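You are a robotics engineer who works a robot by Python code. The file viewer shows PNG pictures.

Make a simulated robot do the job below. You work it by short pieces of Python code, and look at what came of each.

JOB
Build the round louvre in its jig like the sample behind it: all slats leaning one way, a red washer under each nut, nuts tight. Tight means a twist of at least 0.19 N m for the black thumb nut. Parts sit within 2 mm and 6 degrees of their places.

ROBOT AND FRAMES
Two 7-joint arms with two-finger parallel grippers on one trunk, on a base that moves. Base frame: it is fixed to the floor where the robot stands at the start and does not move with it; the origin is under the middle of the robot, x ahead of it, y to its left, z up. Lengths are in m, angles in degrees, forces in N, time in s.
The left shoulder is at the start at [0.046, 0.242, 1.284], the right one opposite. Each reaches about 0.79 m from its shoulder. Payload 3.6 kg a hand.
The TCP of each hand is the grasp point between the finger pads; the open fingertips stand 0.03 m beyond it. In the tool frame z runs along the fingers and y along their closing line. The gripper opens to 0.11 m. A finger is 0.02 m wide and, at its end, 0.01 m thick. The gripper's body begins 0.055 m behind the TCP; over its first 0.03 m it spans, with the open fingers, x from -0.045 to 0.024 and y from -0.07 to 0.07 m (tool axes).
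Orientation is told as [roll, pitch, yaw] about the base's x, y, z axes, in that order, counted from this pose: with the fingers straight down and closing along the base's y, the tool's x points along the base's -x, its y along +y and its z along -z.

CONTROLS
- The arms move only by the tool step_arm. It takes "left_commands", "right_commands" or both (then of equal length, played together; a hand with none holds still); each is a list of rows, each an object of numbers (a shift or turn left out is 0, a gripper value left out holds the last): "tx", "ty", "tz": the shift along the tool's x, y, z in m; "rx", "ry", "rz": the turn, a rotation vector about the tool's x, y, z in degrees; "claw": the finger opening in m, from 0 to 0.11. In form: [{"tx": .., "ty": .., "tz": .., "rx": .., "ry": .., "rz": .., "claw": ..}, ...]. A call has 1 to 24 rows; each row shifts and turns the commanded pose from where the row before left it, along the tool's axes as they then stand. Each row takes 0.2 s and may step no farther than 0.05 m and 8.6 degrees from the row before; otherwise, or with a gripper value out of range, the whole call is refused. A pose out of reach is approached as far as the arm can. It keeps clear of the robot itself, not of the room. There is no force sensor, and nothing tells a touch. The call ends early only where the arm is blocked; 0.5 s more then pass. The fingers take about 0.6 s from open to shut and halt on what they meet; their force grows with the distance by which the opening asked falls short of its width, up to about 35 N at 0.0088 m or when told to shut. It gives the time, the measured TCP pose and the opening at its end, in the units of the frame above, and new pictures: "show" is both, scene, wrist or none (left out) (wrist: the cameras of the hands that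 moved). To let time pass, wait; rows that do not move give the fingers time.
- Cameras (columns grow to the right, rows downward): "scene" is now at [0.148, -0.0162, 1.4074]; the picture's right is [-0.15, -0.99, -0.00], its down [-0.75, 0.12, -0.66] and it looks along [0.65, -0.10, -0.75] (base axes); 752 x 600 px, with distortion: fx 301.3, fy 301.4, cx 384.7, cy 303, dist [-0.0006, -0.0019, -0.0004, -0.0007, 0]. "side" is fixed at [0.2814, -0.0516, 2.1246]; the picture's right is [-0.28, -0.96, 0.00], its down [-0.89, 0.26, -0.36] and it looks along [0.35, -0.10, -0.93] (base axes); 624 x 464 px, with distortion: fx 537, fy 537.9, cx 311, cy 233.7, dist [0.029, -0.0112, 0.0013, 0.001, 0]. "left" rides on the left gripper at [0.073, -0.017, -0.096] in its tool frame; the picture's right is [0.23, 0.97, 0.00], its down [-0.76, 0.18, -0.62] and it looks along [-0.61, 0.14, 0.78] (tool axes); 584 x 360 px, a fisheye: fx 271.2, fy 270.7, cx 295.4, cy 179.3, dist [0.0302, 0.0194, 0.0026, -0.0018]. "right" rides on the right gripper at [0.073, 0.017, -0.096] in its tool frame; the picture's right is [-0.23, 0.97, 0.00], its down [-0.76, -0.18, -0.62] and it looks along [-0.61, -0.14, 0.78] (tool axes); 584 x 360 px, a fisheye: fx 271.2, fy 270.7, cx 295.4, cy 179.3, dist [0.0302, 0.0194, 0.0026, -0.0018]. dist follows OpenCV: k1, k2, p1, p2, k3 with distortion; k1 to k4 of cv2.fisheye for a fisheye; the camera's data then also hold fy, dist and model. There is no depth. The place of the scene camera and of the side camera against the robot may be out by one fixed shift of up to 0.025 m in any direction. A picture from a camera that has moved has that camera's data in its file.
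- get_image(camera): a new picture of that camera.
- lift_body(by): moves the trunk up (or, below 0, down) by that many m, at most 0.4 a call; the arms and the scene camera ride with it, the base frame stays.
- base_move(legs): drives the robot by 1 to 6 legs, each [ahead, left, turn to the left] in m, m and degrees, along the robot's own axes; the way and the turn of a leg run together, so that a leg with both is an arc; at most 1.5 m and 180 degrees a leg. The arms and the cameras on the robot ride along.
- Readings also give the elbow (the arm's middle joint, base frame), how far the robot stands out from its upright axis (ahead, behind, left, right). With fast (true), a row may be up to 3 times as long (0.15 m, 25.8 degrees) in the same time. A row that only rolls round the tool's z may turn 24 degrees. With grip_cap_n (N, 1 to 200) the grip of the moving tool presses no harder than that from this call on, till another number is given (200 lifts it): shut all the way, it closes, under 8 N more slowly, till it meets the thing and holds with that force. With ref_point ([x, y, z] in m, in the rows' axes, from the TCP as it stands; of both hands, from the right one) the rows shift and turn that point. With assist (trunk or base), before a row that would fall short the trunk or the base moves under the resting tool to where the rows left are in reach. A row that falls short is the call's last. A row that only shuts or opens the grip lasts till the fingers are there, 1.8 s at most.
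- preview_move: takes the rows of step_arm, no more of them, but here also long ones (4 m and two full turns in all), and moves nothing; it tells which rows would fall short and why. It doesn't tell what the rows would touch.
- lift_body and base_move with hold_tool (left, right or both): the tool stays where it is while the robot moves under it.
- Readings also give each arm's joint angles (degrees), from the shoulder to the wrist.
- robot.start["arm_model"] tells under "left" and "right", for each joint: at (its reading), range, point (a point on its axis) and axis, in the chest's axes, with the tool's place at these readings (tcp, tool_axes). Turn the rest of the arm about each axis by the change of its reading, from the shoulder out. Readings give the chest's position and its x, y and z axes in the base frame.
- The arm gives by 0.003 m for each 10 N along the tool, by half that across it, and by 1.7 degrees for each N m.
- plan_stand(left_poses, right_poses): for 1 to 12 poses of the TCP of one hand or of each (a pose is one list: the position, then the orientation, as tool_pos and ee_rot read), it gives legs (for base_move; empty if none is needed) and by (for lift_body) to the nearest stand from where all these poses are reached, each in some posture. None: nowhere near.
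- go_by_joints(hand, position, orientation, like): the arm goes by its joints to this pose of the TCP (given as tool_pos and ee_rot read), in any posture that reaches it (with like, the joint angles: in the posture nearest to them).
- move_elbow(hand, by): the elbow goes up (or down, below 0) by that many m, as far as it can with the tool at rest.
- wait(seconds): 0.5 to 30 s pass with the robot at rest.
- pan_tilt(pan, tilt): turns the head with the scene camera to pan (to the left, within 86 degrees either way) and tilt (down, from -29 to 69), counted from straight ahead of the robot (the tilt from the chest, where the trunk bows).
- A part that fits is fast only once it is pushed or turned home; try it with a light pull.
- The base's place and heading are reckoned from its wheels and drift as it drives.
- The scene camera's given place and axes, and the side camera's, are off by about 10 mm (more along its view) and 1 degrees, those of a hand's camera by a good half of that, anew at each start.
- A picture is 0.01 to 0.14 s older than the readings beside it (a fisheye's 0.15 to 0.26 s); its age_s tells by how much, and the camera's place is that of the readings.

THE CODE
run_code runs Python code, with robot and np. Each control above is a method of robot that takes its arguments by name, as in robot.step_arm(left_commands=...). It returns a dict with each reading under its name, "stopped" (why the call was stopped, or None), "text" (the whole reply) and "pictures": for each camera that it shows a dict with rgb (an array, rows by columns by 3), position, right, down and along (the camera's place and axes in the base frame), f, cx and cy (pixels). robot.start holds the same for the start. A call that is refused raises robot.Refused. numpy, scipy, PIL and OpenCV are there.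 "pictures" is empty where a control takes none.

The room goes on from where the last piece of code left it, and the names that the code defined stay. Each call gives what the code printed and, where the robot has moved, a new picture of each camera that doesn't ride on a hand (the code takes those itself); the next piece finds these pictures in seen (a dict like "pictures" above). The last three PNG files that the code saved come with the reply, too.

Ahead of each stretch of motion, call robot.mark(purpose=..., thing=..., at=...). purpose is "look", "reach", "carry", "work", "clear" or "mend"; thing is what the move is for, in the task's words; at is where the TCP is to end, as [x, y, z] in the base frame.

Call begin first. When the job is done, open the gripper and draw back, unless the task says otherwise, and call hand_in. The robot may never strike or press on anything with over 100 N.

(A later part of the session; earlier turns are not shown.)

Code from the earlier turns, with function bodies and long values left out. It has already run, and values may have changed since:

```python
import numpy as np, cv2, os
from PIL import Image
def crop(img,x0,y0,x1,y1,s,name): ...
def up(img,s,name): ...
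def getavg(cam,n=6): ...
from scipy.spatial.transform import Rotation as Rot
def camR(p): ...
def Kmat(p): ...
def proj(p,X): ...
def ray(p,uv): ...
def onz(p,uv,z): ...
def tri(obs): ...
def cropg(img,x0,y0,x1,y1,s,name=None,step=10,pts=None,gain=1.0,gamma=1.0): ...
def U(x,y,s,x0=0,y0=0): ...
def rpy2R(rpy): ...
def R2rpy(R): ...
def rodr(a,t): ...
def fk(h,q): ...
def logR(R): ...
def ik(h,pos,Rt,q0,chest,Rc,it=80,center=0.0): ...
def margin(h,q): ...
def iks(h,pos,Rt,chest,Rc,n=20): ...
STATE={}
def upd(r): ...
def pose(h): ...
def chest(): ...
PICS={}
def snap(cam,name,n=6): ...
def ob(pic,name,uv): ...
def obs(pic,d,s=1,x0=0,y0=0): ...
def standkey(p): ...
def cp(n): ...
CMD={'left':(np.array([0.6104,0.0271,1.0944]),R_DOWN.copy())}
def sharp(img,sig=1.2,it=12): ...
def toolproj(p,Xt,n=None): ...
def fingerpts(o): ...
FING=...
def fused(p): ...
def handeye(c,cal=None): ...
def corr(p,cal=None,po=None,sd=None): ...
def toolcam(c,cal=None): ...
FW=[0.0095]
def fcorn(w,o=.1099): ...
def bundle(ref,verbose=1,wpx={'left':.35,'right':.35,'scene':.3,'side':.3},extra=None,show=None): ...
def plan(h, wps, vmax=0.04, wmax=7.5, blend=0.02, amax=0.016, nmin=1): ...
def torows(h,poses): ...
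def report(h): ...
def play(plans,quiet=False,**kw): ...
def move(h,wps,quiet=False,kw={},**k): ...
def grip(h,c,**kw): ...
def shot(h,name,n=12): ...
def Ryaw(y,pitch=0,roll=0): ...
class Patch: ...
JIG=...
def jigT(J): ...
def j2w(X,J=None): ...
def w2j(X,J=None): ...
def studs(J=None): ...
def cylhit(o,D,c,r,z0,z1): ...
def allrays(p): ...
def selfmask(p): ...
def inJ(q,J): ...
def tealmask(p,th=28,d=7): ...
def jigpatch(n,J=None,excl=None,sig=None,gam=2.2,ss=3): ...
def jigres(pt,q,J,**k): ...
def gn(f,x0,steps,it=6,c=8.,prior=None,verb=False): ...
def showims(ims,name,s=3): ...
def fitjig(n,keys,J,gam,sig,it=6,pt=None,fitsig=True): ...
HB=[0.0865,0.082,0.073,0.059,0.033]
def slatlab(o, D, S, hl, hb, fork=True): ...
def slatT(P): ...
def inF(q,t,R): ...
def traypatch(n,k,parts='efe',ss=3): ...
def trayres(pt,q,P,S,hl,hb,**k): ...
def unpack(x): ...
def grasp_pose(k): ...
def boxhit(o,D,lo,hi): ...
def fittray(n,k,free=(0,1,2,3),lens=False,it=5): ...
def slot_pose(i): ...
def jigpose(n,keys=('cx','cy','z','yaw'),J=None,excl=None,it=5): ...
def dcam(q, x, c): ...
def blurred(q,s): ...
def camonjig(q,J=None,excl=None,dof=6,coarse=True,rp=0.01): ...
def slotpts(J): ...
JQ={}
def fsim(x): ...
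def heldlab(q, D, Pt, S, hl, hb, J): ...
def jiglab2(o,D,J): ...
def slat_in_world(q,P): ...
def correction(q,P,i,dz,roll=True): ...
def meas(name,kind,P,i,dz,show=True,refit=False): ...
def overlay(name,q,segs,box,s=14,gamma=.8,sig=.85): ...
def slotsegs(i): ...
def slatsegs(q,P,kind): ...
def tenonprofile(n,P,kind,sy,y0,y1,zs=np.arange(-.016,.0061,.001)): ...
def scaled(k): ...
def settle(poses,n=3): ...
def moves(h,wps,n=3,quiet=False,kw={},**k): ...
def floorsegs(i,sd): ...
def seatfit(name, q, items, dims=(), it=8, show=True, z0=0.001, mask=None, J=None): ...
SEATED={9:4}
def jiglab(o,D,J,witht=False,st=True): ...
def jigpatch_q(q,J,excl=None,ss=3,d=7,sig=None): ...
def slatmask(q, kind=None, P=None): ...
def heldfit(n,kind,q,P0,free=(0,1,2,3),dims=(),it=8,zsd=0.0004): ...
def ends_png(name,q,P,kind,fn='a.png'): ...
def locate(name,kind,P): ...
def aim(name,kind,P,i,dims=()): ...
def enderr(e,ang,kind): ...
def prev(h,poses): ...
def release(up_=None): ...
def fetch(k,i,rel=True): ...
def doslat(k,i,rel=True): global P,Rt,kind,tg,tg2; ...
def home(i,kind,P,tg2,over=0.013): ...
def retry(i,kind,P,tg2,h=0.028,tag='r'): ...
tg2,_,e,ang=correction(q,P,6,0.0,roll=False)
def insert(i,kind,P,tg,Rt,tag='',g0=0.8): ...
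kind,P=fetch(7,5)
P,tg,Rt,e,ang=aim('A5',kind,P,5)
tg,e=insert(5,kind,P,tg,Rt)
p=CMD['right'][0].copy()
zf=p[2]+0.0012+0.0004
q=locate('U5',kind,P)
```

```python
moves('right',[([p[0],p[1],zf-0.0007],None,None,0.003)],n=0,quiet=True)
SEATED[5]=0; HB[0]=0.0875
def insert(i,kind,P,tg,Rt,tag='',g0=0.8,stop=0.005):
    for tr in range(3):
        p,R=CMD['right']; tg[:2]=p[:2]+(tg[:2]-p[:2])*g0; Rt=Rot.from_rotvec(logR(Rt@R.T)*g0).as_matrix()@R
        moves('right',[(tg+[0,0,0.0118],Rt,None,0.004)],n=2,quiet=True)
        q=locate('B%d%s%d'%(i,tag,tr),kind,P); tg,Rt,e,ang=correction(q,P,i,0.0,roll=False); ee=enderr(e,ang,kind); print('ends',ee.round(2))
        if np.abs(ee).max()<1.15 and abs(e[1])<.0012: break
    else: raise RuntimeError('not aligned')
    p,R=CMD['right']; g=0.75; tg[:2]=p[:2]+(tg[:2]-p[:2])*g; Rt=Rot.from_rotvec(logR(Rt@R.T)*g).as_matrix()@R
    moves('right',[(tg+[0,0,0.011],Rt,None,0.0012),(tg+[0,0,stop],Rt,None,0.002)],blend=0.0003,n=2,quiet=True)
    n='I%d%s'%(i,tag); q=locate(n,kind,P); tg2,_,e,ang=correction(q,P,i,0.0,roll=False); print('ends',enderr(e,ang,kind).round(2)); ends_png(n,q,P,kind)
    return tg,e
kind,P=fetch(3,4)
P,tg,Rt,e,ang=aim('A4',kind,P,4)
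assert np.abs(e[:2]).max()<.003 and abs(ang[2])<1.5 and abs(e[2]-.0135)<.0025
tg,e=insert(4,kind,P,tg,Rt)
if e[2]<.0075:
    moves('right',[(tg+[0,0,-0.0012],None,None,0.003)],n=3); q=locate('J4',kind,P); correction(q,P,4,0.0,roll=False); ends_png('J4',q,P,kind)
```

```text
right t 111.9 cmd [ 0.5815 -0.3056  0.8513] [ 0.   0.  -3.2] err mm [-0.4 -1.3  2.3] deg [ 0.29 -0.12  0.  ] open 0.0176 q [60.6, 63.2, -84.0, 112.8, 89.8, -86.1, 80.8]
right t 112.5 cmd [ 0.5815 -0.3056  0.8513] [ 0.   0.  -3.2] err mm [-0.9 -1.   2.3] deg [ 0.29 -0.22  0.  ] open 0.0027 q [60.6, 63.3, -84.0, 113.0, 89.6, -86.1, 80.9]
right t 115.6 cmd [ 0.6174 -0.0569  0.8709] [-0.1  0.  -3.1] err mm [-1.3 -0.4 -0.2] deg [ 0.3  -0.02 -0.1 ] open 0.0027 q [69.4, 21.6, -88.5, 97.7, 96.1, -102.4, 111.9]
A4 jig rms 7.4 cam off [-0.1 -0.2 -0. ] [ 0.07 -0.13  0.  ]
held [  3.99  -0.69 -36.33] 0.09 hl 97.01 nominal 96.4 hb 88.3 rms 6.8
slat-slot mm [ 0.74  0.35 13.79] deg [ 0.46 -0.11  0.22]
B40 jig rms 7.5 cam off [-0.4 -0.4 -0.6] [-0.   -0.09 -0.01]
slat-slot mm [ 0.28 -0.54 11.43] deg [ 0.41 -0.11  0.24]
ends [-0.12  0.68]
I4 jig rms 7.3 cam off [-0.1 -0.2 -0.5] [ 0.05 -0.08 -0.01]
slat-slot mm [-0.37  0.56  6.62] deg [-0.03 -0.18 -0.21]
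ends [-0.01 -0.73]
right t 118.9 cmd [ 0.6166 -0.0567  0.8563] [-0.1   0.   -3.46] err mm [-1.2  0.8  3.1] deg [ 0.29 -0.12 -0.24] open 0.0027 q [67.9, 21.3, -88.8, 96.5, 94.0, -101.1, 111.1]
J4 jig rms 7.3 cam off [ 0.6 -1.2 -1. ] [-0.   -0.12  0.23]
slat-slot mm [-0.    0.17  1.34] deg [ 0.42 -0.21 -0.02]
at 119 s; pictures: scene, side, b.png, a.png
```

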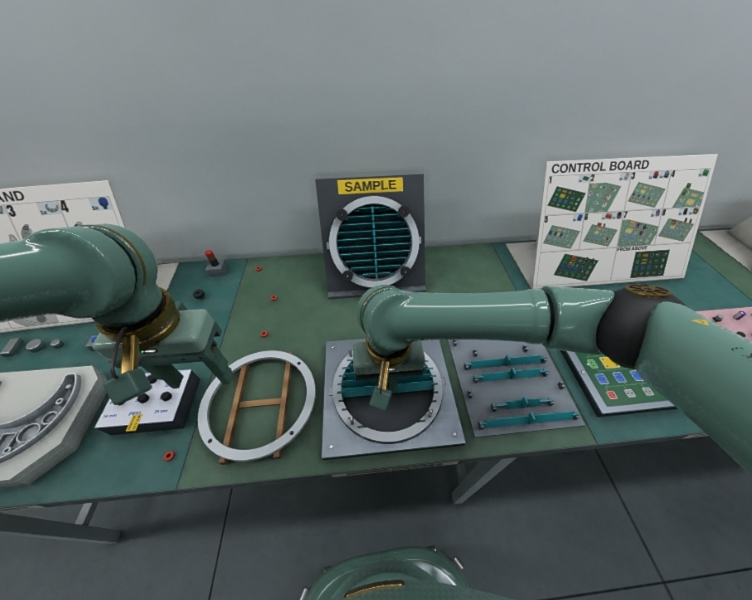

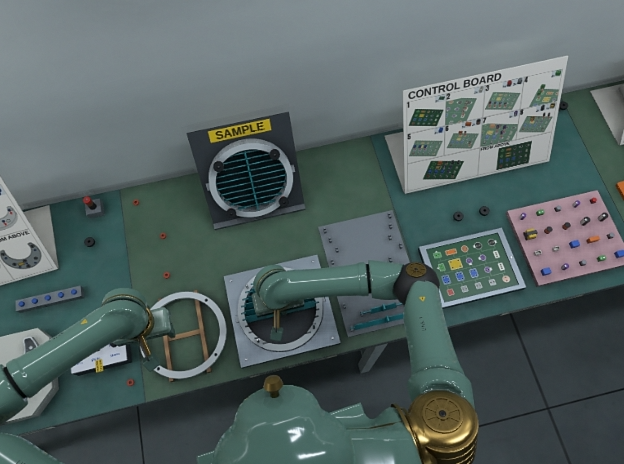

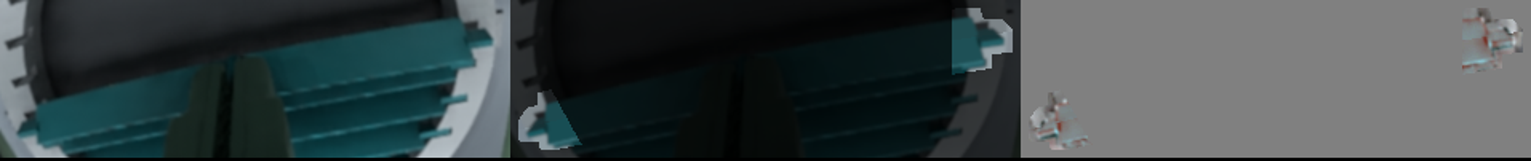

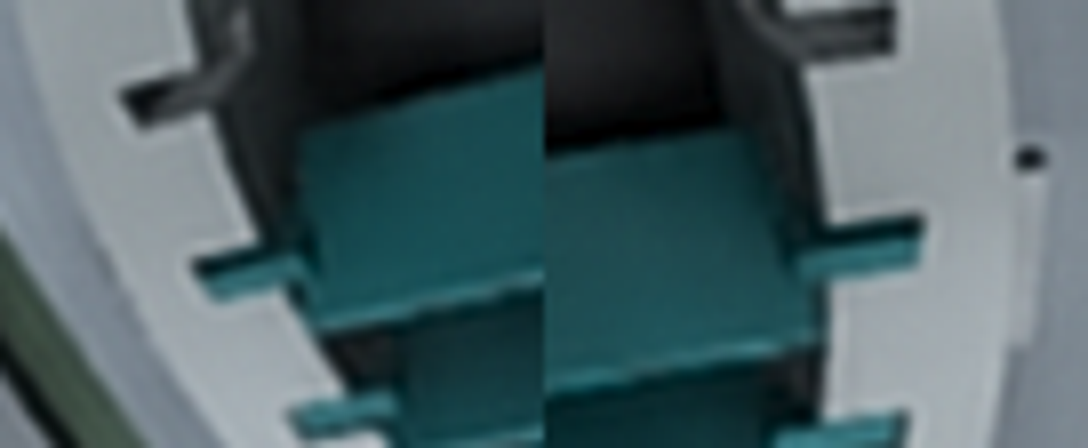

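```python
def home(i,kind,P,tg,over=0.009):
    robot.mark(purpose='work',thing='slat in its slots',at=tg.tolist())
    p=CMD['right'][0].copy(); zf=tg[2]+0.0003
    moves('right',[([p[0],p[1],zf-over],None,None,0.005)],n=2,quiet=True)
    q=locate('H%d'%i,kind,P); _,_,e1,_=correction(q,P,i,0.0,roll=False)
    moves('right',[([p[0],p[1],zf-0.001],None,None,0.007),([p[0],p[1],zf+0.0016],None,None,0.0015)],n=3)
    q=locate('U%d'%i,kind,P); _,_,e2,_=correction(q,P,i,0.0,roll=False); ends_png('U%d'%i,q,P,kind)
    ok=(e2[2]-e1[2])<0.0007 and e1[2]<0.0012; print('HOLDS' if ok else 'FREED')
    if ok: SEATED[i]=kind; moves('right',[([p[0],p[1],zf-0.0005],None,None,0.003)],n=0,quiet=True)
    return ok
ok=home(4,kind,P,tg)
for n in ['H6','I6s','I6t','H6t']: seatfit(n,JQ[n],[(6,1)],show=False,z0=0.0)
for n in ['H5','U5']: seatfit(n,JQ[n],[(5,0),(6,1),(7,2)],show=False,z0=0.0)
for n in ['H4','U4']: seatfit(n,JQ[n],[(4,0),(5,0),(6,1),(7,2)],show=False,z0=0.0)
```

```text
H4 jig rms 7.3 cam off [ 0.2 -0.7 -0.1] [ 0.03 -0.09  0.3 ]
slat-slot mm [-0.04  0.26 -0.08] deg [ 0.4  -0.4   0.02]
right t 121.3 cmd [ 0.6166 -0.0567  0.8594] [-0.1   0.   -3.46] err mm [-0.2 -0.1 -1.1] deg [ 0.3  -0.02 -0.14] open 0.0027 q [68.1, 21.3, -88.9, 96.5, 94.2, -101.1, 111.2]
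U4 jig rms 7.2 cam off [-1.7  0.2 -2.3] [-0.02 -0.72  0.14]
slat-slot mm [-0.09  0.25  0.12] deg [ 0.39 -0.74 -0.05]
HOLDS
H6 slot 6 dx,dy,dz mm [-0.01  0.09  0.16] yaw 0.02 [] rms 2.9
I6s slot 6 dx,dy,dz mm [-0.09  0.1   1.02] yaw -0.19 [] rms 2.7
I6t slot 6 dx,dy,dz mm [-0.09  0.2  -1.31] yaw 0.09 [] rms 2.5
H6t slot 6 dx,dy,dz mm [ 0.21 -0.07  0.09] yaw 0.03 [] rms 2.7
H5 slot 5 dx,dy,dz mm [0.76 0.1  0.66] yaw 0.04 [] rms 2.4
H5 slot 6 dx,dy,dz mm [-0.2  -0.09 -0.57] yaw -0.01 [] rms 2.4
H5 slot 7 dx,dy,dz mm [0.21 0.4  0.66] yaw 0.07 [] rms 2.2
U5 slot 5 dx,dy,dz mm [ 0.07 -0.22 -0.44] yaw -0.11 [] rms 3.1
U5 slot 6 dx,dy,dz mm [-0.11 -0.49  1.39] yaw 0.15 [] rms 2.2
U5 slot 7 dx,dy,dz mm [-0.    0.12 -0.05] yaw 0.01 [] rms 1.9
H4 slot 4 dx,dy,dz mm [0.04 0.22 0.7 ] yaw 0.37 [] rms 2.8
H4 slot 5 dx,dy,dz mm [-0.15 -0.42 -0.2 ] yaw -0.21 [] rms 2.2
H4 slot 6 dx,dy,dz mm [-0.01  0.09  0.2 ] yaw -0.02 [] rms 2.4
H4 slot 7 dx,dy,dz mm [-0.17 -0.26  1.42] yaw -0.04 [] rms 1.9
U4 slot 4 dx,dy,dz mm [-0.43  0.31  0.25] yaw 0.01 [] rms 2.7
U4 slot 5 dx,dy,dz mm [-0.15 -0.08  0.92] yaw -0.26 [] rms 2.1
U4 slot 6 dx,dy,dz mm [-0.25 -0.28 -0.73] yaw -0.04 [] rms 2.1
U4 slot 7 dx,dy,dz mm [-0.16 -0.05 -0.19] yaw -0.13 [] rms 1.4
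at 122 s; pictures: scene, side, a.png
```

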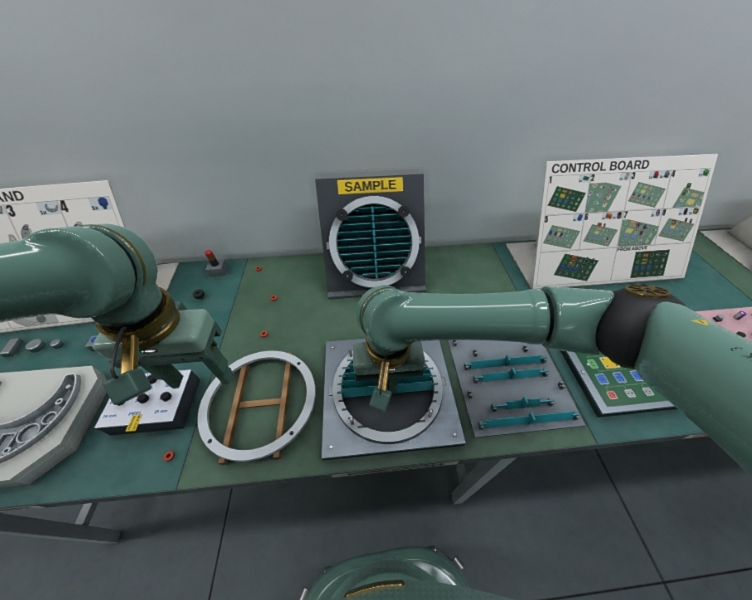

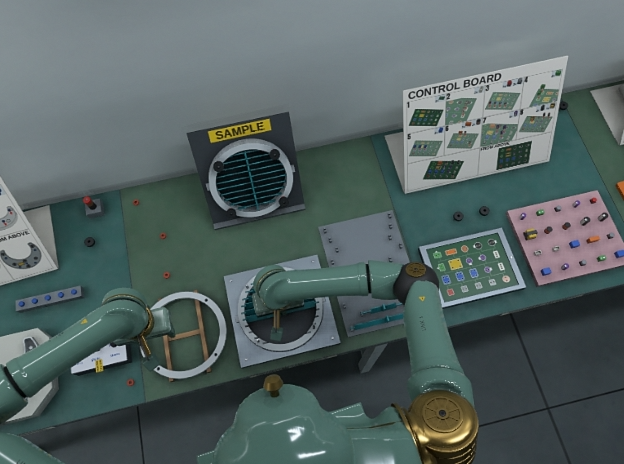

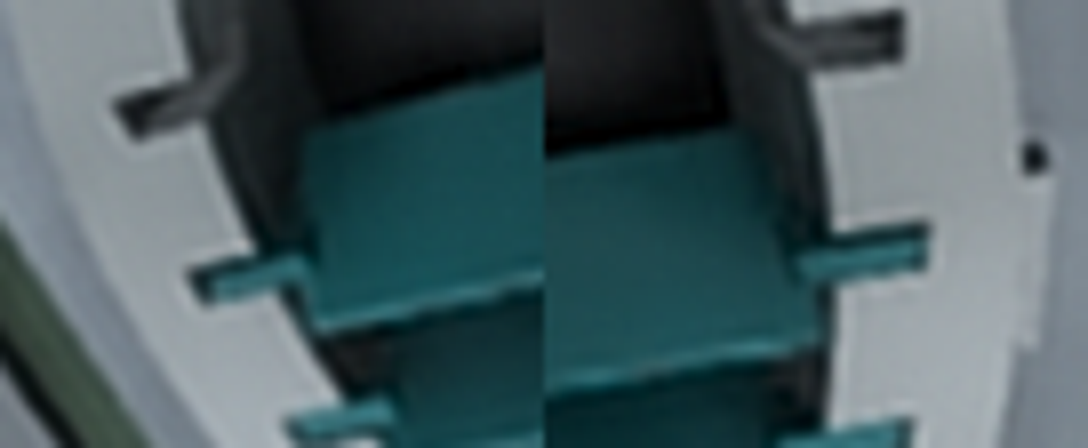

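```python
HB[0]=0.0877
def doslat(k,i):
    global kind,P,tg,Rt
    kind,P=fetch(k,i)
    P,tg,Rt,e,ang=aim('A%d'%i,kind,P,i)
    assert np.abs(e[:2]).max()<.003 and abs(ang[2])<1.5 and abs(e[2]-.0135)<.0025
    tg,e=insert(i,kind,P,tg,Rt)
    if e[2]<.0075:
        moves('right',[(tg+[0,0,-0.0012],None,None,0.003)],n=3); q=locate('J%d'%i,kind,P); correction(q,P,i,0.0,roll=False)
        return home(i,kind,P,tg)
    print('NOT IN')
ok=doslat(1,3)
```

```text
right t 125.4 cmd [ 0.5215 -0.3021  0.8513] [ 0.   0.  -3.2] err mm [-0.7  0.7  0. ] deg [ 0.1  -0.01 -0.1 ] open 0.0178 q [58.2, 69.1, -87.7, 124.6, 83.4, -84.5, 88.1]
right t 126.0 cmd [ 0.5215 -0.3021  0.8513] [ 0.   0.  -3.2] err mm [-0.9  0.8 -0.1] deg [ 0.09 -0.11 -0.1 ] open 0.003 q [58.1, 69.1, -87.7, 124.8, 83.1, -84.5, 88.3]
right t 129.3 cmd [ 0.6005 -0.0559  0.8703] [-0.1  0.  -3.1] err mm [-0.5  0.9 -0.5] deg [ 0.2  -0.01 -0.2 ] open 0.003 q [69.3, 22.3, -90.0, 101.3, 95.5, -102.5, 115.2]
A3 jig rms 7.0 cam off [-0.2 -1.3 -0.6] [ 0.02 -0.17  0.23]
held [  3.75  -0.58 -35.73] 0.11 hl 93.62 nominal 93.39999999999999 hb 83.7 rms 7.7
slat-slot mm [ 0.63  0.07 12.94] deg [ 0.31 -0.14  0.45]
B30 jig rms 7.0 cam off [-0.9 -2.  -0.5] [-0.04 -0.18  0.26]
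slat-slot mm [ 0.05  0.09 12.64] deg [ 0.27 -0.11 -0.07]
ends [ 0.17 -0.06]
I3 jig rms 6.4 cam off [-0.2 -0.6 -0.7] [ 0.11 -0.13  0.21]
slat-slot mm [0.57 0.47 5.09] deg [ 0.31 -0.03  0.03]
ends [0.53 0.62]
right t 132.9 cmd [ 0.5999 -0.056   0.8553] [-0.1   0.   -3.41] err mm [-0.4  0.1  2. ] deg [-0.    0.   -0.29] open 0.003 q [67.1, 21.9, -89.3, 99.9, 93.4, -102.2, 114.5]
J3 jig rms 6.2 cam off [ 0.4 -0.7 -0.5] [0.06 0.   0.27]
slat-slot mm [0.03 0.2  0.2 ] deg [ 0.24  0.02 -0.02]
H3 jig rms 6.3 cam off [ 0.3 -0.2 -0.2] [ 0.04 -0.    0.32]
slat-slot mm [ 0.04  0.31 -0.07] deg [ 0.33 -0.21 -0.01]
right t 135.3 cmd [ 0.5999 -0.056   0.8584] [-0.1   0.   -3.41] err mm [-0.1  0.  -1.1] deg [ 0.1  -0.01 -0.39] open 0.003 q [67.2, 21.9, -89.4, 99.9, 93.5, -102.2, 114.6]
U3 jig rms 6.9 cam off [-0.2 -0.2 -0.3] [ 0.04 -0.02  0.23]
slat-slot mm [0.04 0.28 0.19] deg [ 0.25  0.01 -0.08]
HOLDS
at 136 s; pictures: scene, side, b.png, a.png
```

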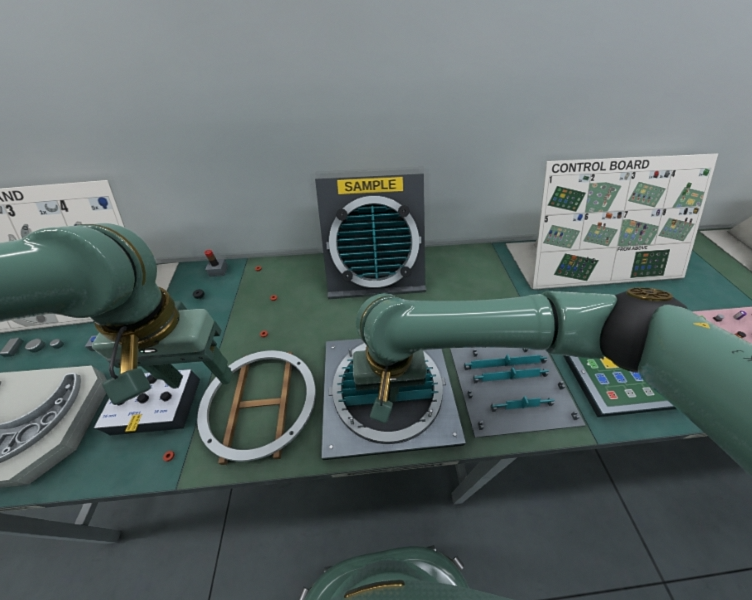

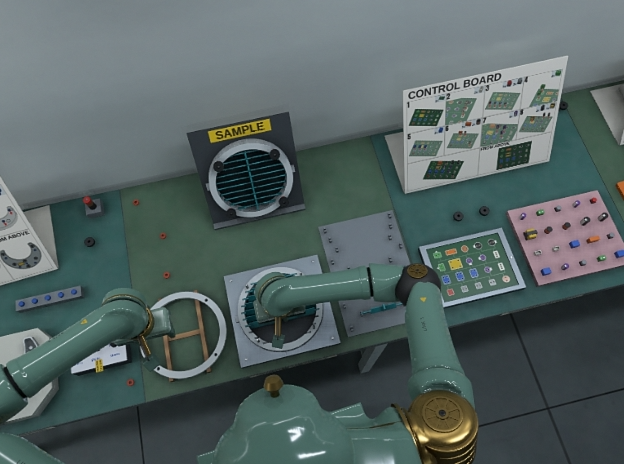

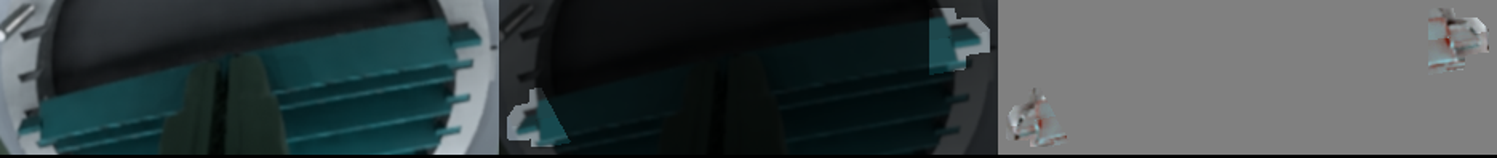

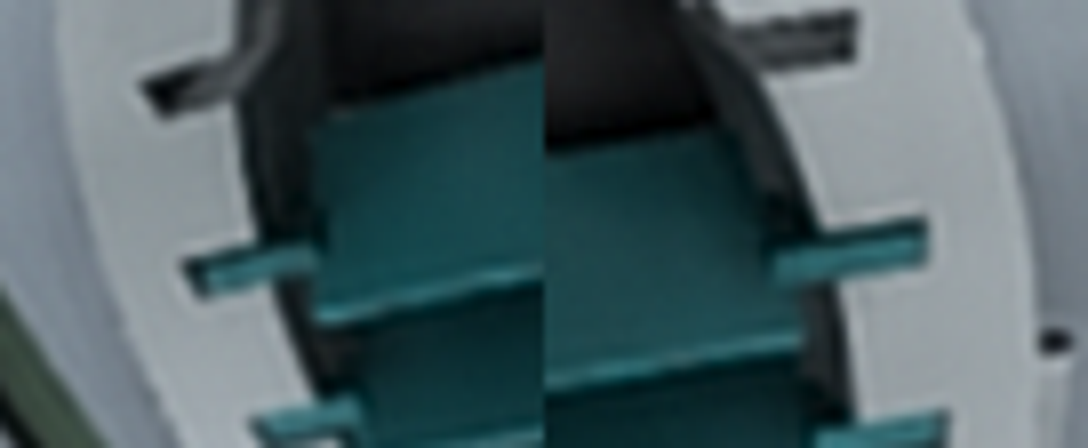

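```python
ok=doslat(5,2)
```

```text
right t 139.7 cmd [ 0.6415 -0.3091  0.8513] [ 0.   0.  -3.2] err mm [-0.3 -0.5 -0.2] deg [ 0.18 -0.31 -0.2 ] open 0.0182 q [62.5, 56.2, -80.4, 99.5, 94.3, -88.7, 74.1]
right t 140.3 cmd [ 0.6415 -0.3091  0.8513] [ 0.   0.  -3.2] err mm [-0.1 -0.5 -0.2] deg [ 0.31  0.08 -0.2 ] open 0.0028 q [62.6, 56.0, -80.4, 99.2, 94.8, -89.0, 73.9]
right t 143.6 cmd [ 0.5835 -0.055   0.87  ] [-0.1  0.  -3.1] err mm [-1.   0.1  2.2] deg [ 0.52  0.27 -0.3 ] open 0.0028 q [68.7, 23.0, -90.5, 104.8, 95.1, -103.3, 118.5]
A2 jig rms 9.3 cam off [ 0.3 -0.5 -0.8] [ 0.01 -0.07  0.03]
held [  2.86  -0.25 -35.38] -0.04 hl 86.94 nominal 87.0 hb 74.0 rms 8.3
slat-slot mm [-0.11  0.22 13.87] deg [ 0.59  0.18 -0.04]
B20 jig rms 9.6 cam off [-0.2 -0.4 -0.1] [-0.   -0.04  0.04]
slat-slot mm [ 0.27  0.31 12.41] deg [ 0.55  0.18 -0.06]
ends [0.36 0.18]
I2 jig rms 8.1 cam off [ 0.2 -0.4 -0.6] [-0.04 -0.1   0.04]
slat-slot mm [0.25 0.11 4.16] deg [ 0.54  0.09 -0.07]
ends [0.35 0.14]
right t 147.1 cmd [ 0.5834 -0.0554  0.8543] [-0.1   0.   -3.03] err mm [-0.2  1.1  3. ] deg [ 0.4  -0.02 -0.27] open 0.0028 q [67.2, 22.8, -90.8, 103.4, 92.9, -101.9, 117.0]
J2 jig rms 7.8 cam off [ 0.5 -1.5  0.3] [0.02 0.07 0.04]
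slat-slot mm [0.08 0.41 1.1 ] deg [0.49 0.08 0.05]
H2 jig rms 8.0 cam off [ 0.5  0.3 -0.1] [-0.09  0.12  0.  ]
slat-slot mm [0.06 0.49 0.05] deg [ 0.09 -0.33 -0.03]
right t 149.5 cmd [ 0.5834 -0.0554  0.8574] [-0.1   0.   -3.03] err mm [ 1.2 -0.1 -0.2] deg [ 0.11  0.09 -0.27] open 0.0028 q [67.4, 22.6, -91.1, 103.4, 93.0, -102.2, 117.4]
U2 jig rms 8.4 cam off [-0.3  1.6 -0.4] [-0.09 -0.06 -0.07]
slat-slot mm [0.03 0.59 0.36] deg [ 0.12  0.04 -0.1 ]
HOLDS
at 150 s; pictures: scene, side, b.png, a.png
```

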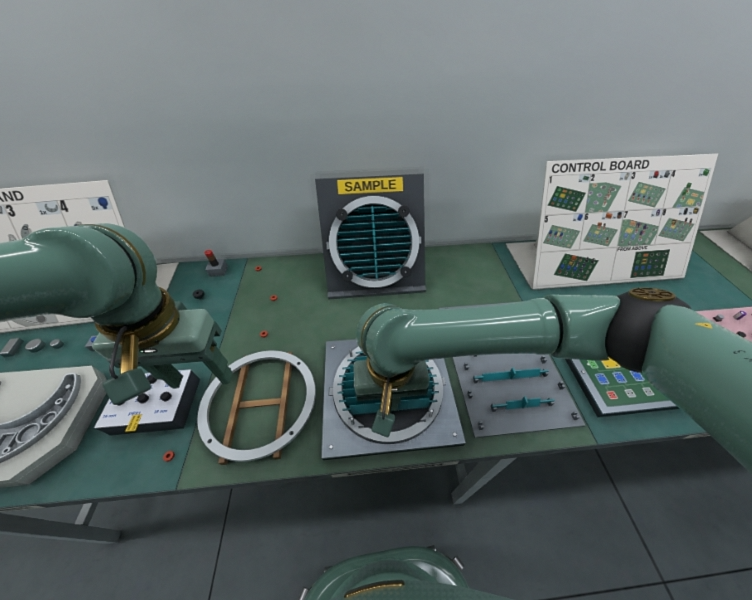

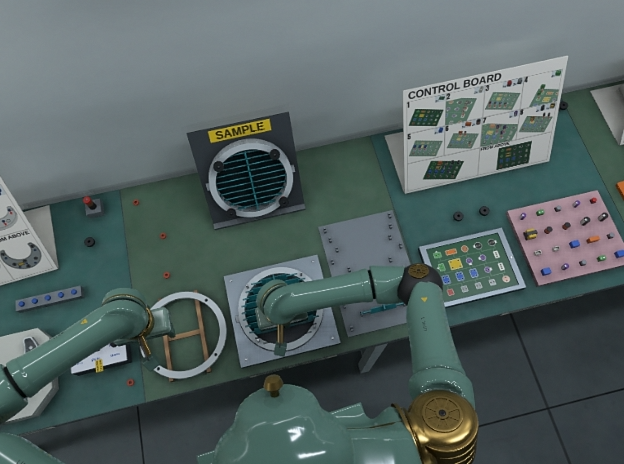

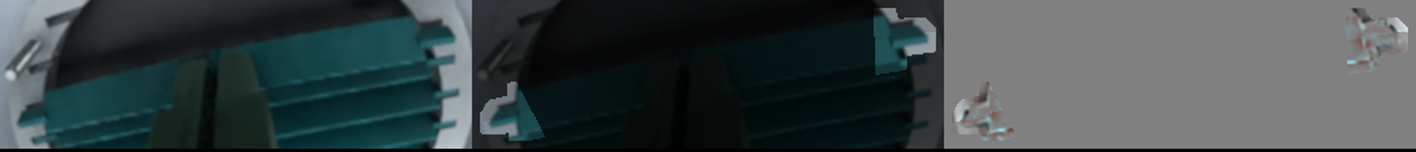

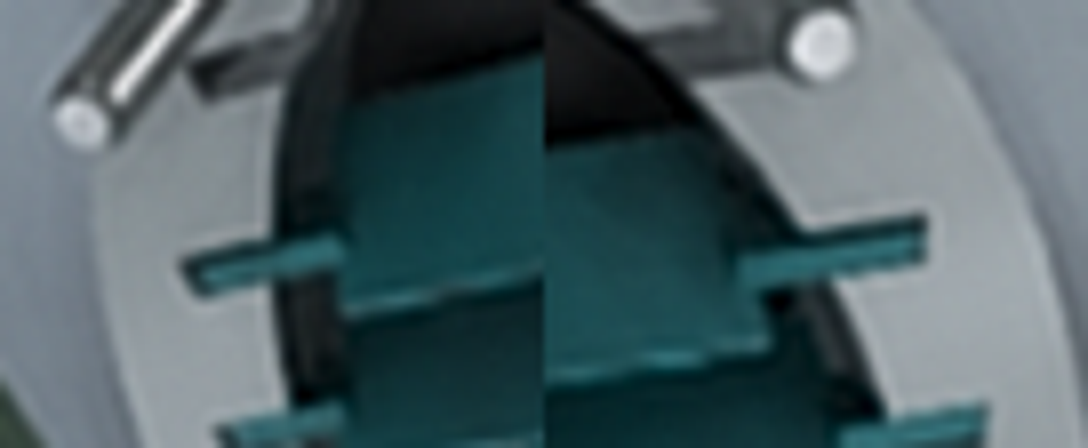

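```python
def doslat(k,i):
    global kind,P,tg,Rt
    kind,P=fetch(k,i)
    P,tg,Rt,e,ang=aim('A%d'%i,kind,P,i)
    assert np.abs(e[:2]).max()<.003 and abs(ang[2])<1.5 and abs(e[2]-.0135)<.0025
    tg,e=insert(i,kind,P,tg,Rt)
    if e[2]<.0075:
        tg[2]+=0.7*(0.005-e[2]); return home(i,kind,P,tg,0.0105)
    print('NOT IN')
ok=doslat(4,1)
```

```text
right t 153.8 cmd [ 0.6115 -0.3073  0.8513] [ 0.   0.  -3.2] err mm [-1.1 -1.1  1.9] deg [-0.02 -0.3   0.1 ] open 0.0179 q [61.3, 59.8, -81.6, 106.8, 92.2, -88.2, 77.9]
right t 154.4 cmd [ 0.6115 -0.3073  0.8513] [ 0.   0.  -3.2] err mm [-1.  -1.4  1.7] deg [0. 0. 0.] open 0.0028 q [61.4, 59.7, -81.6, 106.5, 92.6, -88.4, 77.9]
right t 157.7 cmd [ 0.5665 -0.054   0.8704] [-0.1  0.  -3.1] err mm [-1.  -0.   0.7] deg [ 0.31  0.18 -0.1 ] open 0.0028 q [68.0, 23.3, -91.1, 108.1, 94.7, -104.7, 121.9]
A1 jig rms 10.4 cam off [0.9 1.1 0. ] [0.   0.07 0.01]
held [  3.97  -0.67 -35.81] -0.06 hl 76.72 nominal 76.6 hb 59.9 rms 14.8
slat-slot mm [ 0.49  0.75 14.13] deg [0.36 0.29 0.12]
B10 jig rms 11.1 cam off [1.3 1.  0.4] [0.02 0.18 0.02]
slat-slot mm [ 0.5   0.55 12.28] deg [0.34 0.31 0.1 ]
ends [0.36 0.64]
I1 jig rms 8.8 cam off [0.7 0.4 0.1] [ 0.01  0.03 -0.06]
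slat-slot mm [ 0.67 -0.19  4.39] deg [0.35 0.27 0.04]
ends [0.61 0.73]
H1 jig rms 9.1 cam off [1.1 0.7 0.5] [-0.04  0.14 -0.09]
slat-slot mm [ 0.1  -0.05  0.43] deg [ 0.46 -0.37 -0.25]
right t 162.8 cmd [ 0.5657 -0.0549  0.8581] [-0.1   0.   -3.27] err mm [-1.   1.7  0.4] deg [ 0.19 -0.11 -0.23] open 0.0028 q [66.5, 23.3, -91.5, 107.0, 92.2, -103.3, 121.1]
U1 jig rms 8.9 cam off [-0.3 -0.5 -1.2] [-0.   -0.04 -0.04]
slat-slot mm [-0.18 -0.2   0.65] deg [ 0.35 -0.14 -0.27]
HOLDS
at 163 s; pictures: scene, side, b.png, a.png
```

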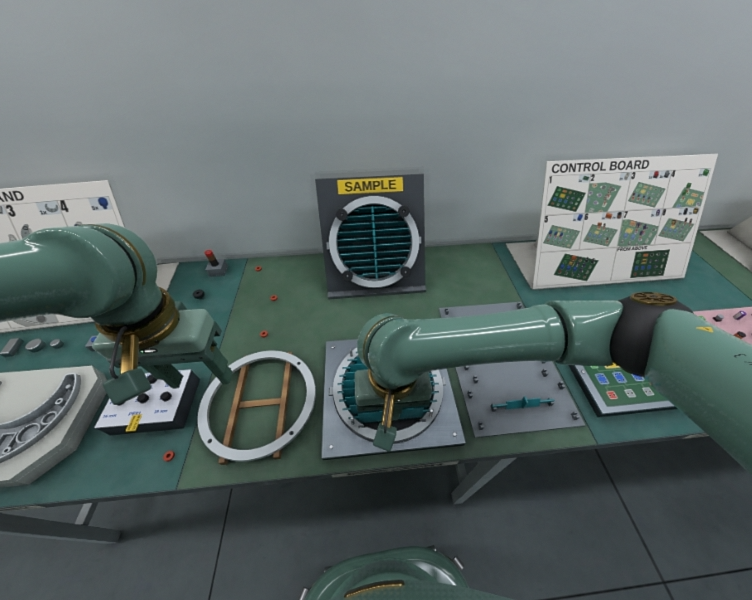

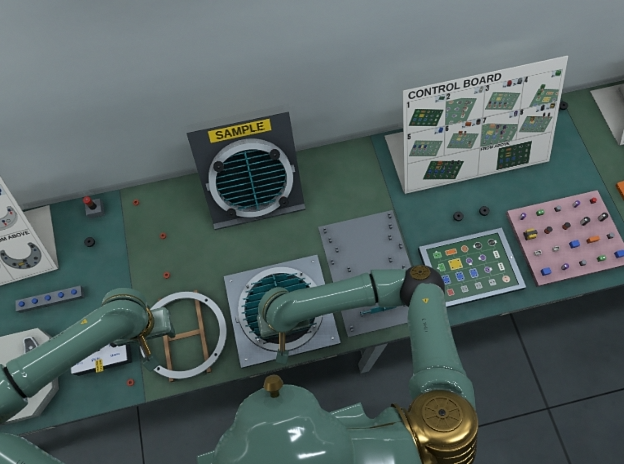

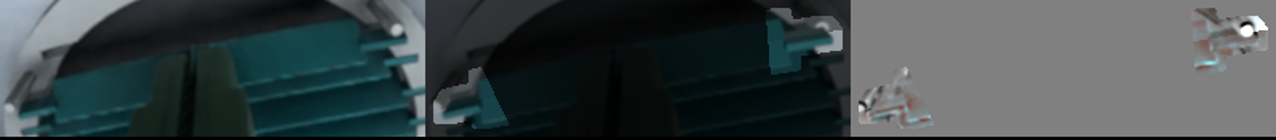

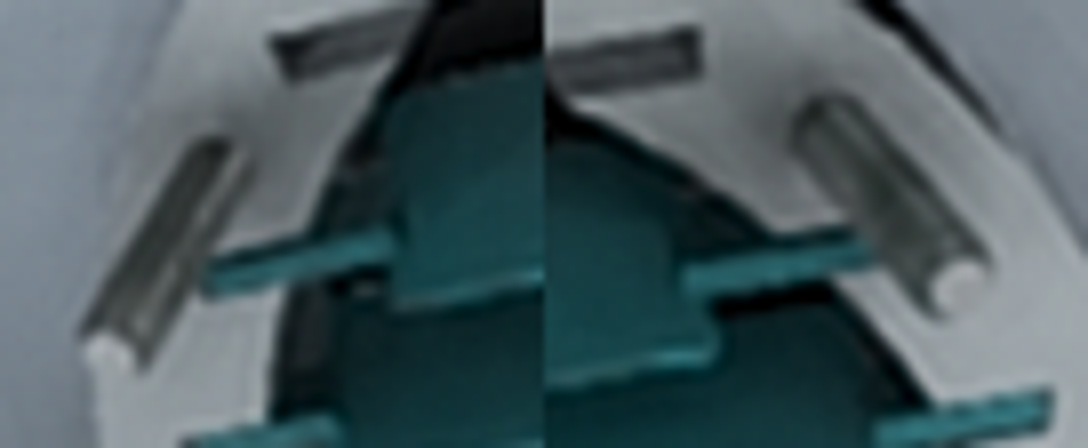

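```python
ok=doslat(2,0)
```

```text
right t 166.6 cmd [ 0.5515 -0.3038  0.8513] [ 0.   0.  -3.2] err mm [-0.2 -0.1  1.2] deg [ 0.28 -0.42 -0.2 ] open 0.0176 q [58.5, 66.5, -84.5, 119.3, 86.5, -85.5, 84.7]
right t 167.2 cmd [ 0.5515 -0.3038  0.8513] [ 0.   0.  -3.2] err mm [-0.5 -0.2  0.9] deg [ 0.19 -0.11 -0.1 ] open 0.0025 q [58.6, 66.4, -84.6, 119.1, 87.0, -85.7, 84.6]
right t 170.3 cmd [ 0.5496 -0.053   0.8704] [-0.1  0.  -3.1] err mm [-0.2  0.2  0.5] deg [ 0.4  -0.02 -0.2 ] open 0.0025 q [67.9, 23.6, -92.3, 111.3, 94.0, -104.9, 125.4]
A0 jig rms 15.0 cam off [0.7 1.4 0.5] [-0.01  0.08 -0.01]
held [  4.09  -0.99 -35.87] 0.23 hl 60.88 nominal 59.6 hb 33.9 rms 6.1
slat-slot mm [ 0.72  1.6  15.68] deg [0.49 0.18 0.19]
B00 jig rms 15.8 cam off [0.4 1.5 1. ] [0.09 0.14 0.  ]
slat-slot mm [-0.04  1.   12.48] deg [0.56 0.14 0.04]
ends [-0.08  0.01]
I0 jig rms 17.0 cam off [-0.2  1.1  0.1] [0.04 0.13 0.07]
slat-slot mm [-0.42 -0.43  4.45] deg [0.49 0.13 0.21]
ends [-0.63 -0.21]
H0 jig rms 15.6 cam off [ 0.6  0.8 -0.9] [-0.03  0.01  0.01]
slat-slot mm [-0.64 -0.29  1.42] deg [ 0.64 -0.38  0.28]
right t 175.5 cmd [ 0.5489 -0.055   0.8564] [-0.1   0.   -3.28] err mm [-0.9  0.8  1.5] deg [ 0.4  -0.02 -0.12] open 0.0025 q [65.3, 23.7, -91.9, 110.1, 91.3, -104.4, 124.0]
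U0 jig rms 15.8 cam off [ 0.5  1.  -0.7] [-0.02  0.06  0.04]
slat-slot mm [-0.67 -0.2   1.61] deg [0.42 0.04 0.2 ]
FREED
at 176 s; pictures: scene, side, b.png, a.png
```

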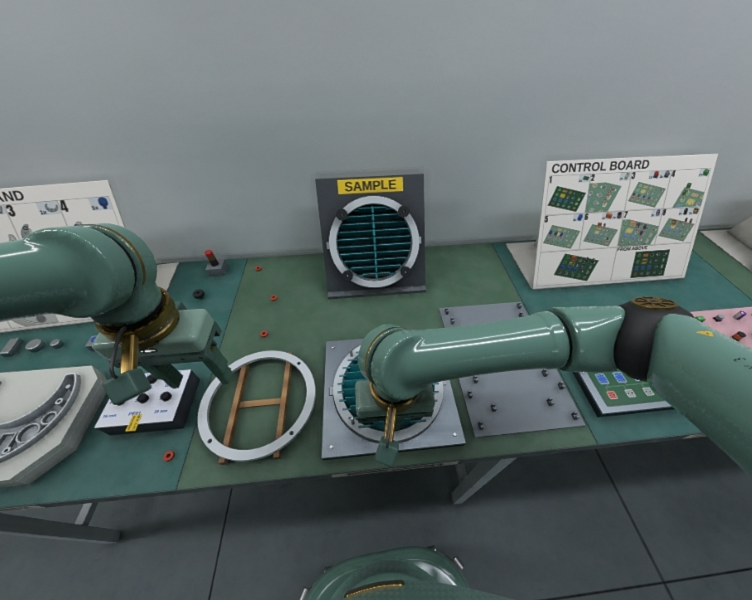

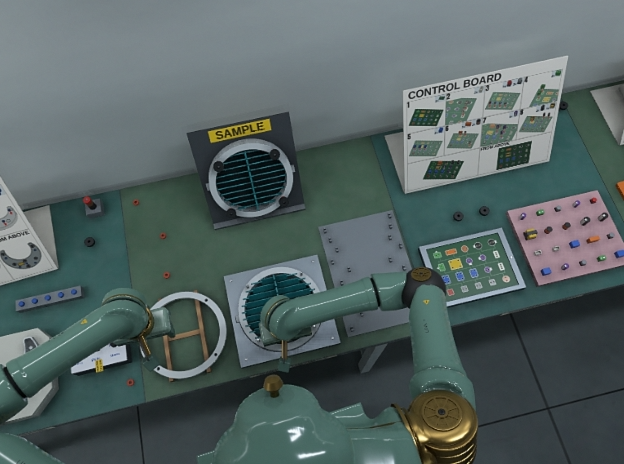

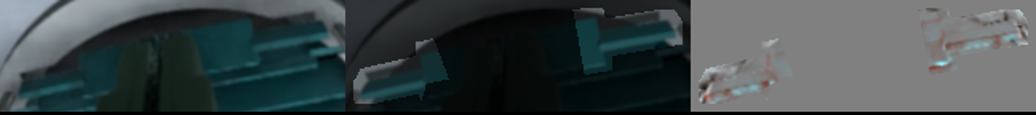

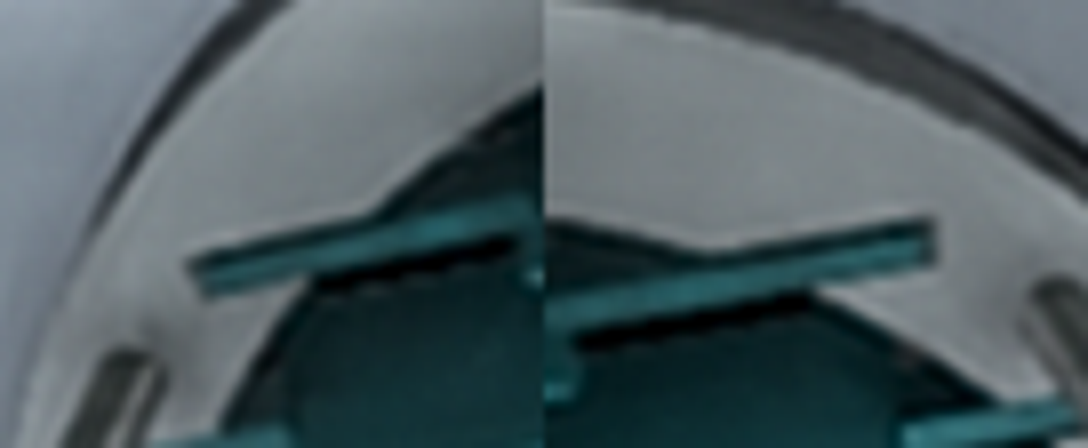

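```python
p=CMD['right'][0].copy()
moves('right',[(p+[0,0,0.003],None,None,0.0015)],n=3)
q=locate('U0b',kind,P); correction(q,P,0,0.0,roll=False); ends_png('U0b',q,P,kind)
```

```text
right t 176.6 cmd [ 0.5489 -0.055   0.8594] [-0.1   0.   -3.28] err mm [-0.6  1.3 -0.1] deg [ 0.31  0.08 -0.22] open 0.0025 q [65.5, 23.8, -91.8, 110.2, 91.6, -104.5, 124.1]
U0b jig rms 15.6 cam off [-0.6  0.5 -2. ] [-0.11 -0.05  0.11]
slat-slot mm [-0.83 -0.23  1.81] deg [0.35 0.01 0.17]
at 177 s; pictures: scene, side, a.png
```

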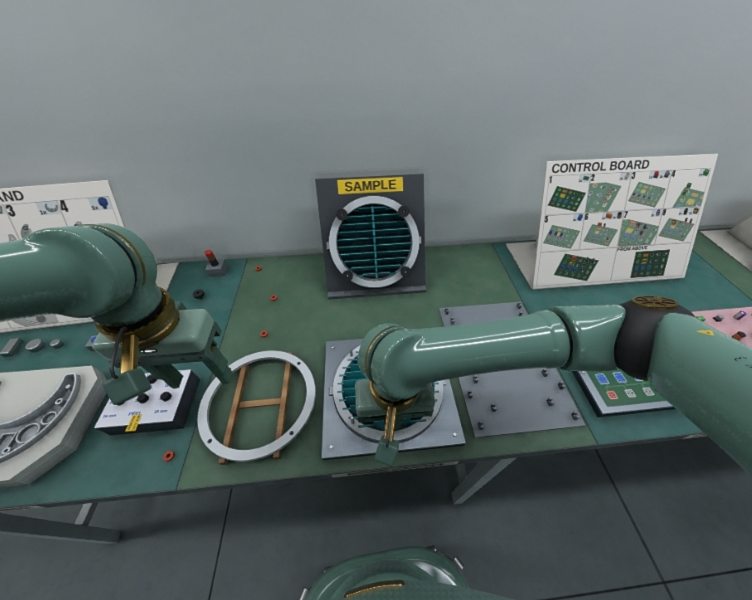

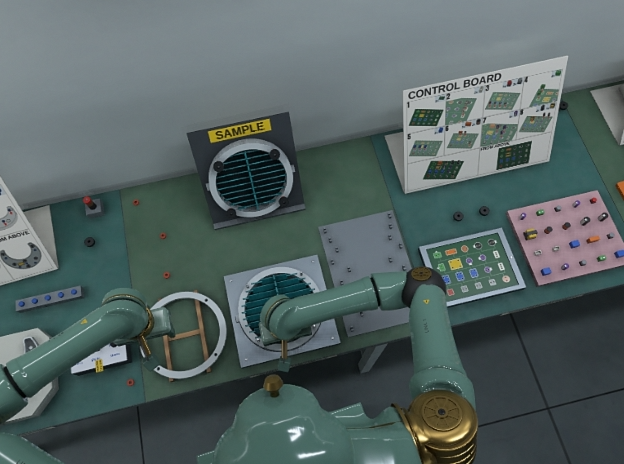

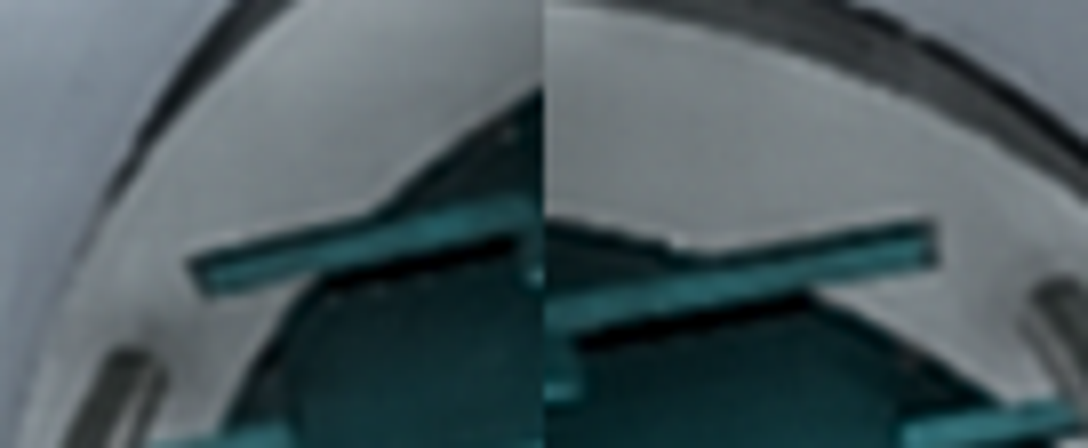

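```python
import inspect
import dis
SEATED[0]=4
for i in (5,6,7): print(i, slot_pose(i))
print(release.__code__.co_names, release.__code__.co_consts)
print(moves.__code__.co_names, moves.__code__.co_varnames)
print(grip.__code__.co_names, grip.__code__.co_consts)
print(FING, FW)
print(pose('right'))
s=seen
print(seen.keys())
Image.fromarray(seen['scene']['rgb']).save('a.png')
q=shot('right','chk0')
up(PICS['chk0']['rgb'],2,'b.png')
```

```text
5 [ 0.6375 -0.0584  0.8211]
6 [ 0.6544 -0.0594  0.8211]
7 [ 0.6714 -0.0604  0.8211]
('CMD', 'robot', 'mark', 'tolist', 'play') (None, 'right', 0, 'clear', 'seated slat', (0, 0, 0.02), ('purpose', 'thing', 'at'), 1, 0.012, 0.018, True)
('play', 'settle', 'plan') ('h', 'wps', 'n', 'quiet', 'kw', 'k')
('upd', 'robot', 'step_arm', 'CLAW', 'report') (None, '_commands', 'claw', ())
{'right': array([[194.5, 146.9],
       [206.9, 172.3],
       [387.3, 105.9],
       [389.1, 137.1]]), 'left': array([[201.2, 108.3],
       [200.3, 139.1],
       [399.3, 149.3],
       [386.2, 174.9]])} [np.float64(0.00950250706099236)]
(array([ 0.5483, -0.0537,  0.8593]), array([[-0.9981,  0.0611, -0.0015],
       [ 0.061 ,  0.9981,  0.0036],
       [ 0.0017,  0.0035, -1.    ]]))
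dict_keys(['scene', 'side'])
at 177 s; pictures: a.png, b.png
```

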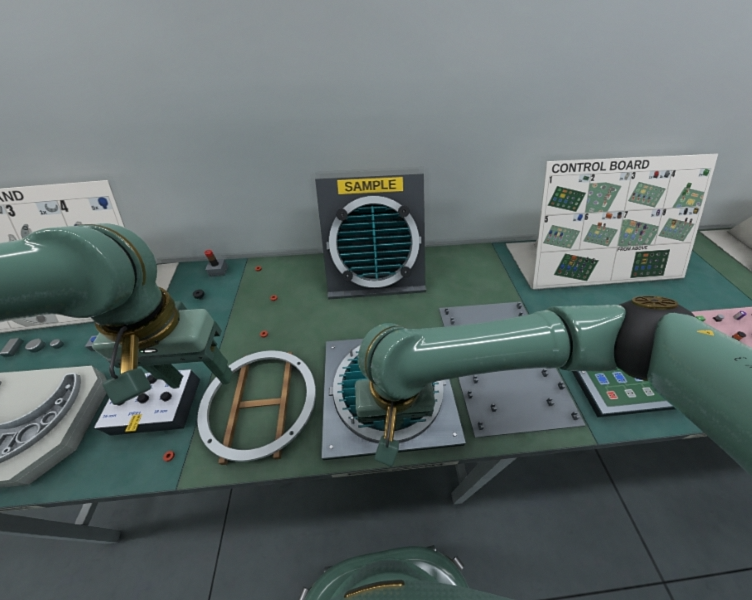

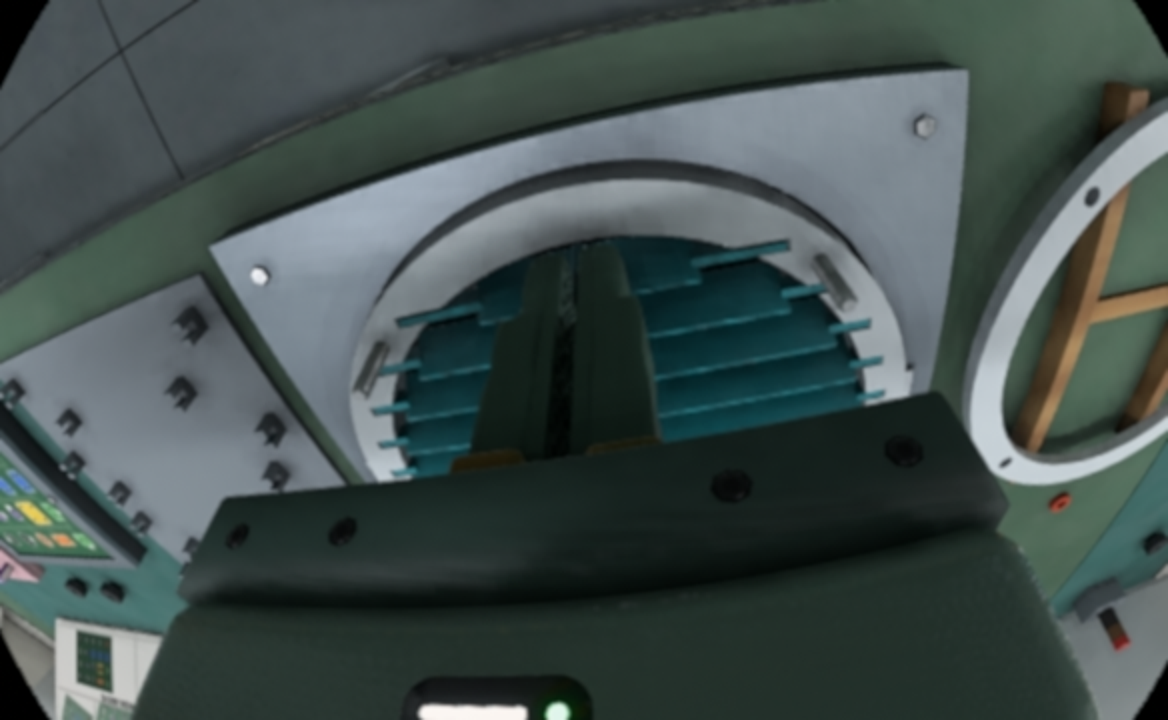

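```python
R30=Ryaw(-3.3,30)
print(R30, R2rpy(R30))
def tcp_for_corner(cj,R):
    cw=j2w(np.array(cj))
    return cw - R@np.array([-0.01,0,0.03])
x6=(6-4.5)*JIG['pitch']
hov=tcp_for_corner([x6+0.0043,0,0.024],R30); low=tcp_for_corner([x6+0.0043,0,0.0065],R30)
print(hov,low)
p0,R0_=CMD['right']
print(prev('right',[(p0+[0,0,0.02],R0_),(hov,R30),(low,R30)]))
qc=STATE['right_joints'] if 'right_joints' in STATE else None
print(STATE.keys())
```

```text
[[-0.8646  0.0576 -0.4992]
 [ 0.0499  0.9983  0.0288]
 [ 0.5     0.     -0.866 ]] [-0.  30.  -3.3]
[ 0.6651 -0.06    0.876 ] [ 0.6651 -0.06    0.8585]
every row is in reach
{'stopped': None, 'text': 'every row is in reach', 'every row is in reach': '', 'pictures': {}}
dict_keys(['stopped', 't', 'left_tool_pos', 'left_ee_rot', 'left_opening', 'left_joint angles', 'left_elbow', 'right_tool_pos', 'right_ee_rot', 'right_opening', 'right_joint angles', 'right_elbow', 'trunk travel left (down, up)', 'robot x, y, heading', 'stands out', 'chest position', 'chest axes', 'head pan, tilt', 'arm_model', "right joints allow a turn about the tool's z of", "left joints allow a turn about the tool's z of"])
at 177 s; pictures: scene, side
```

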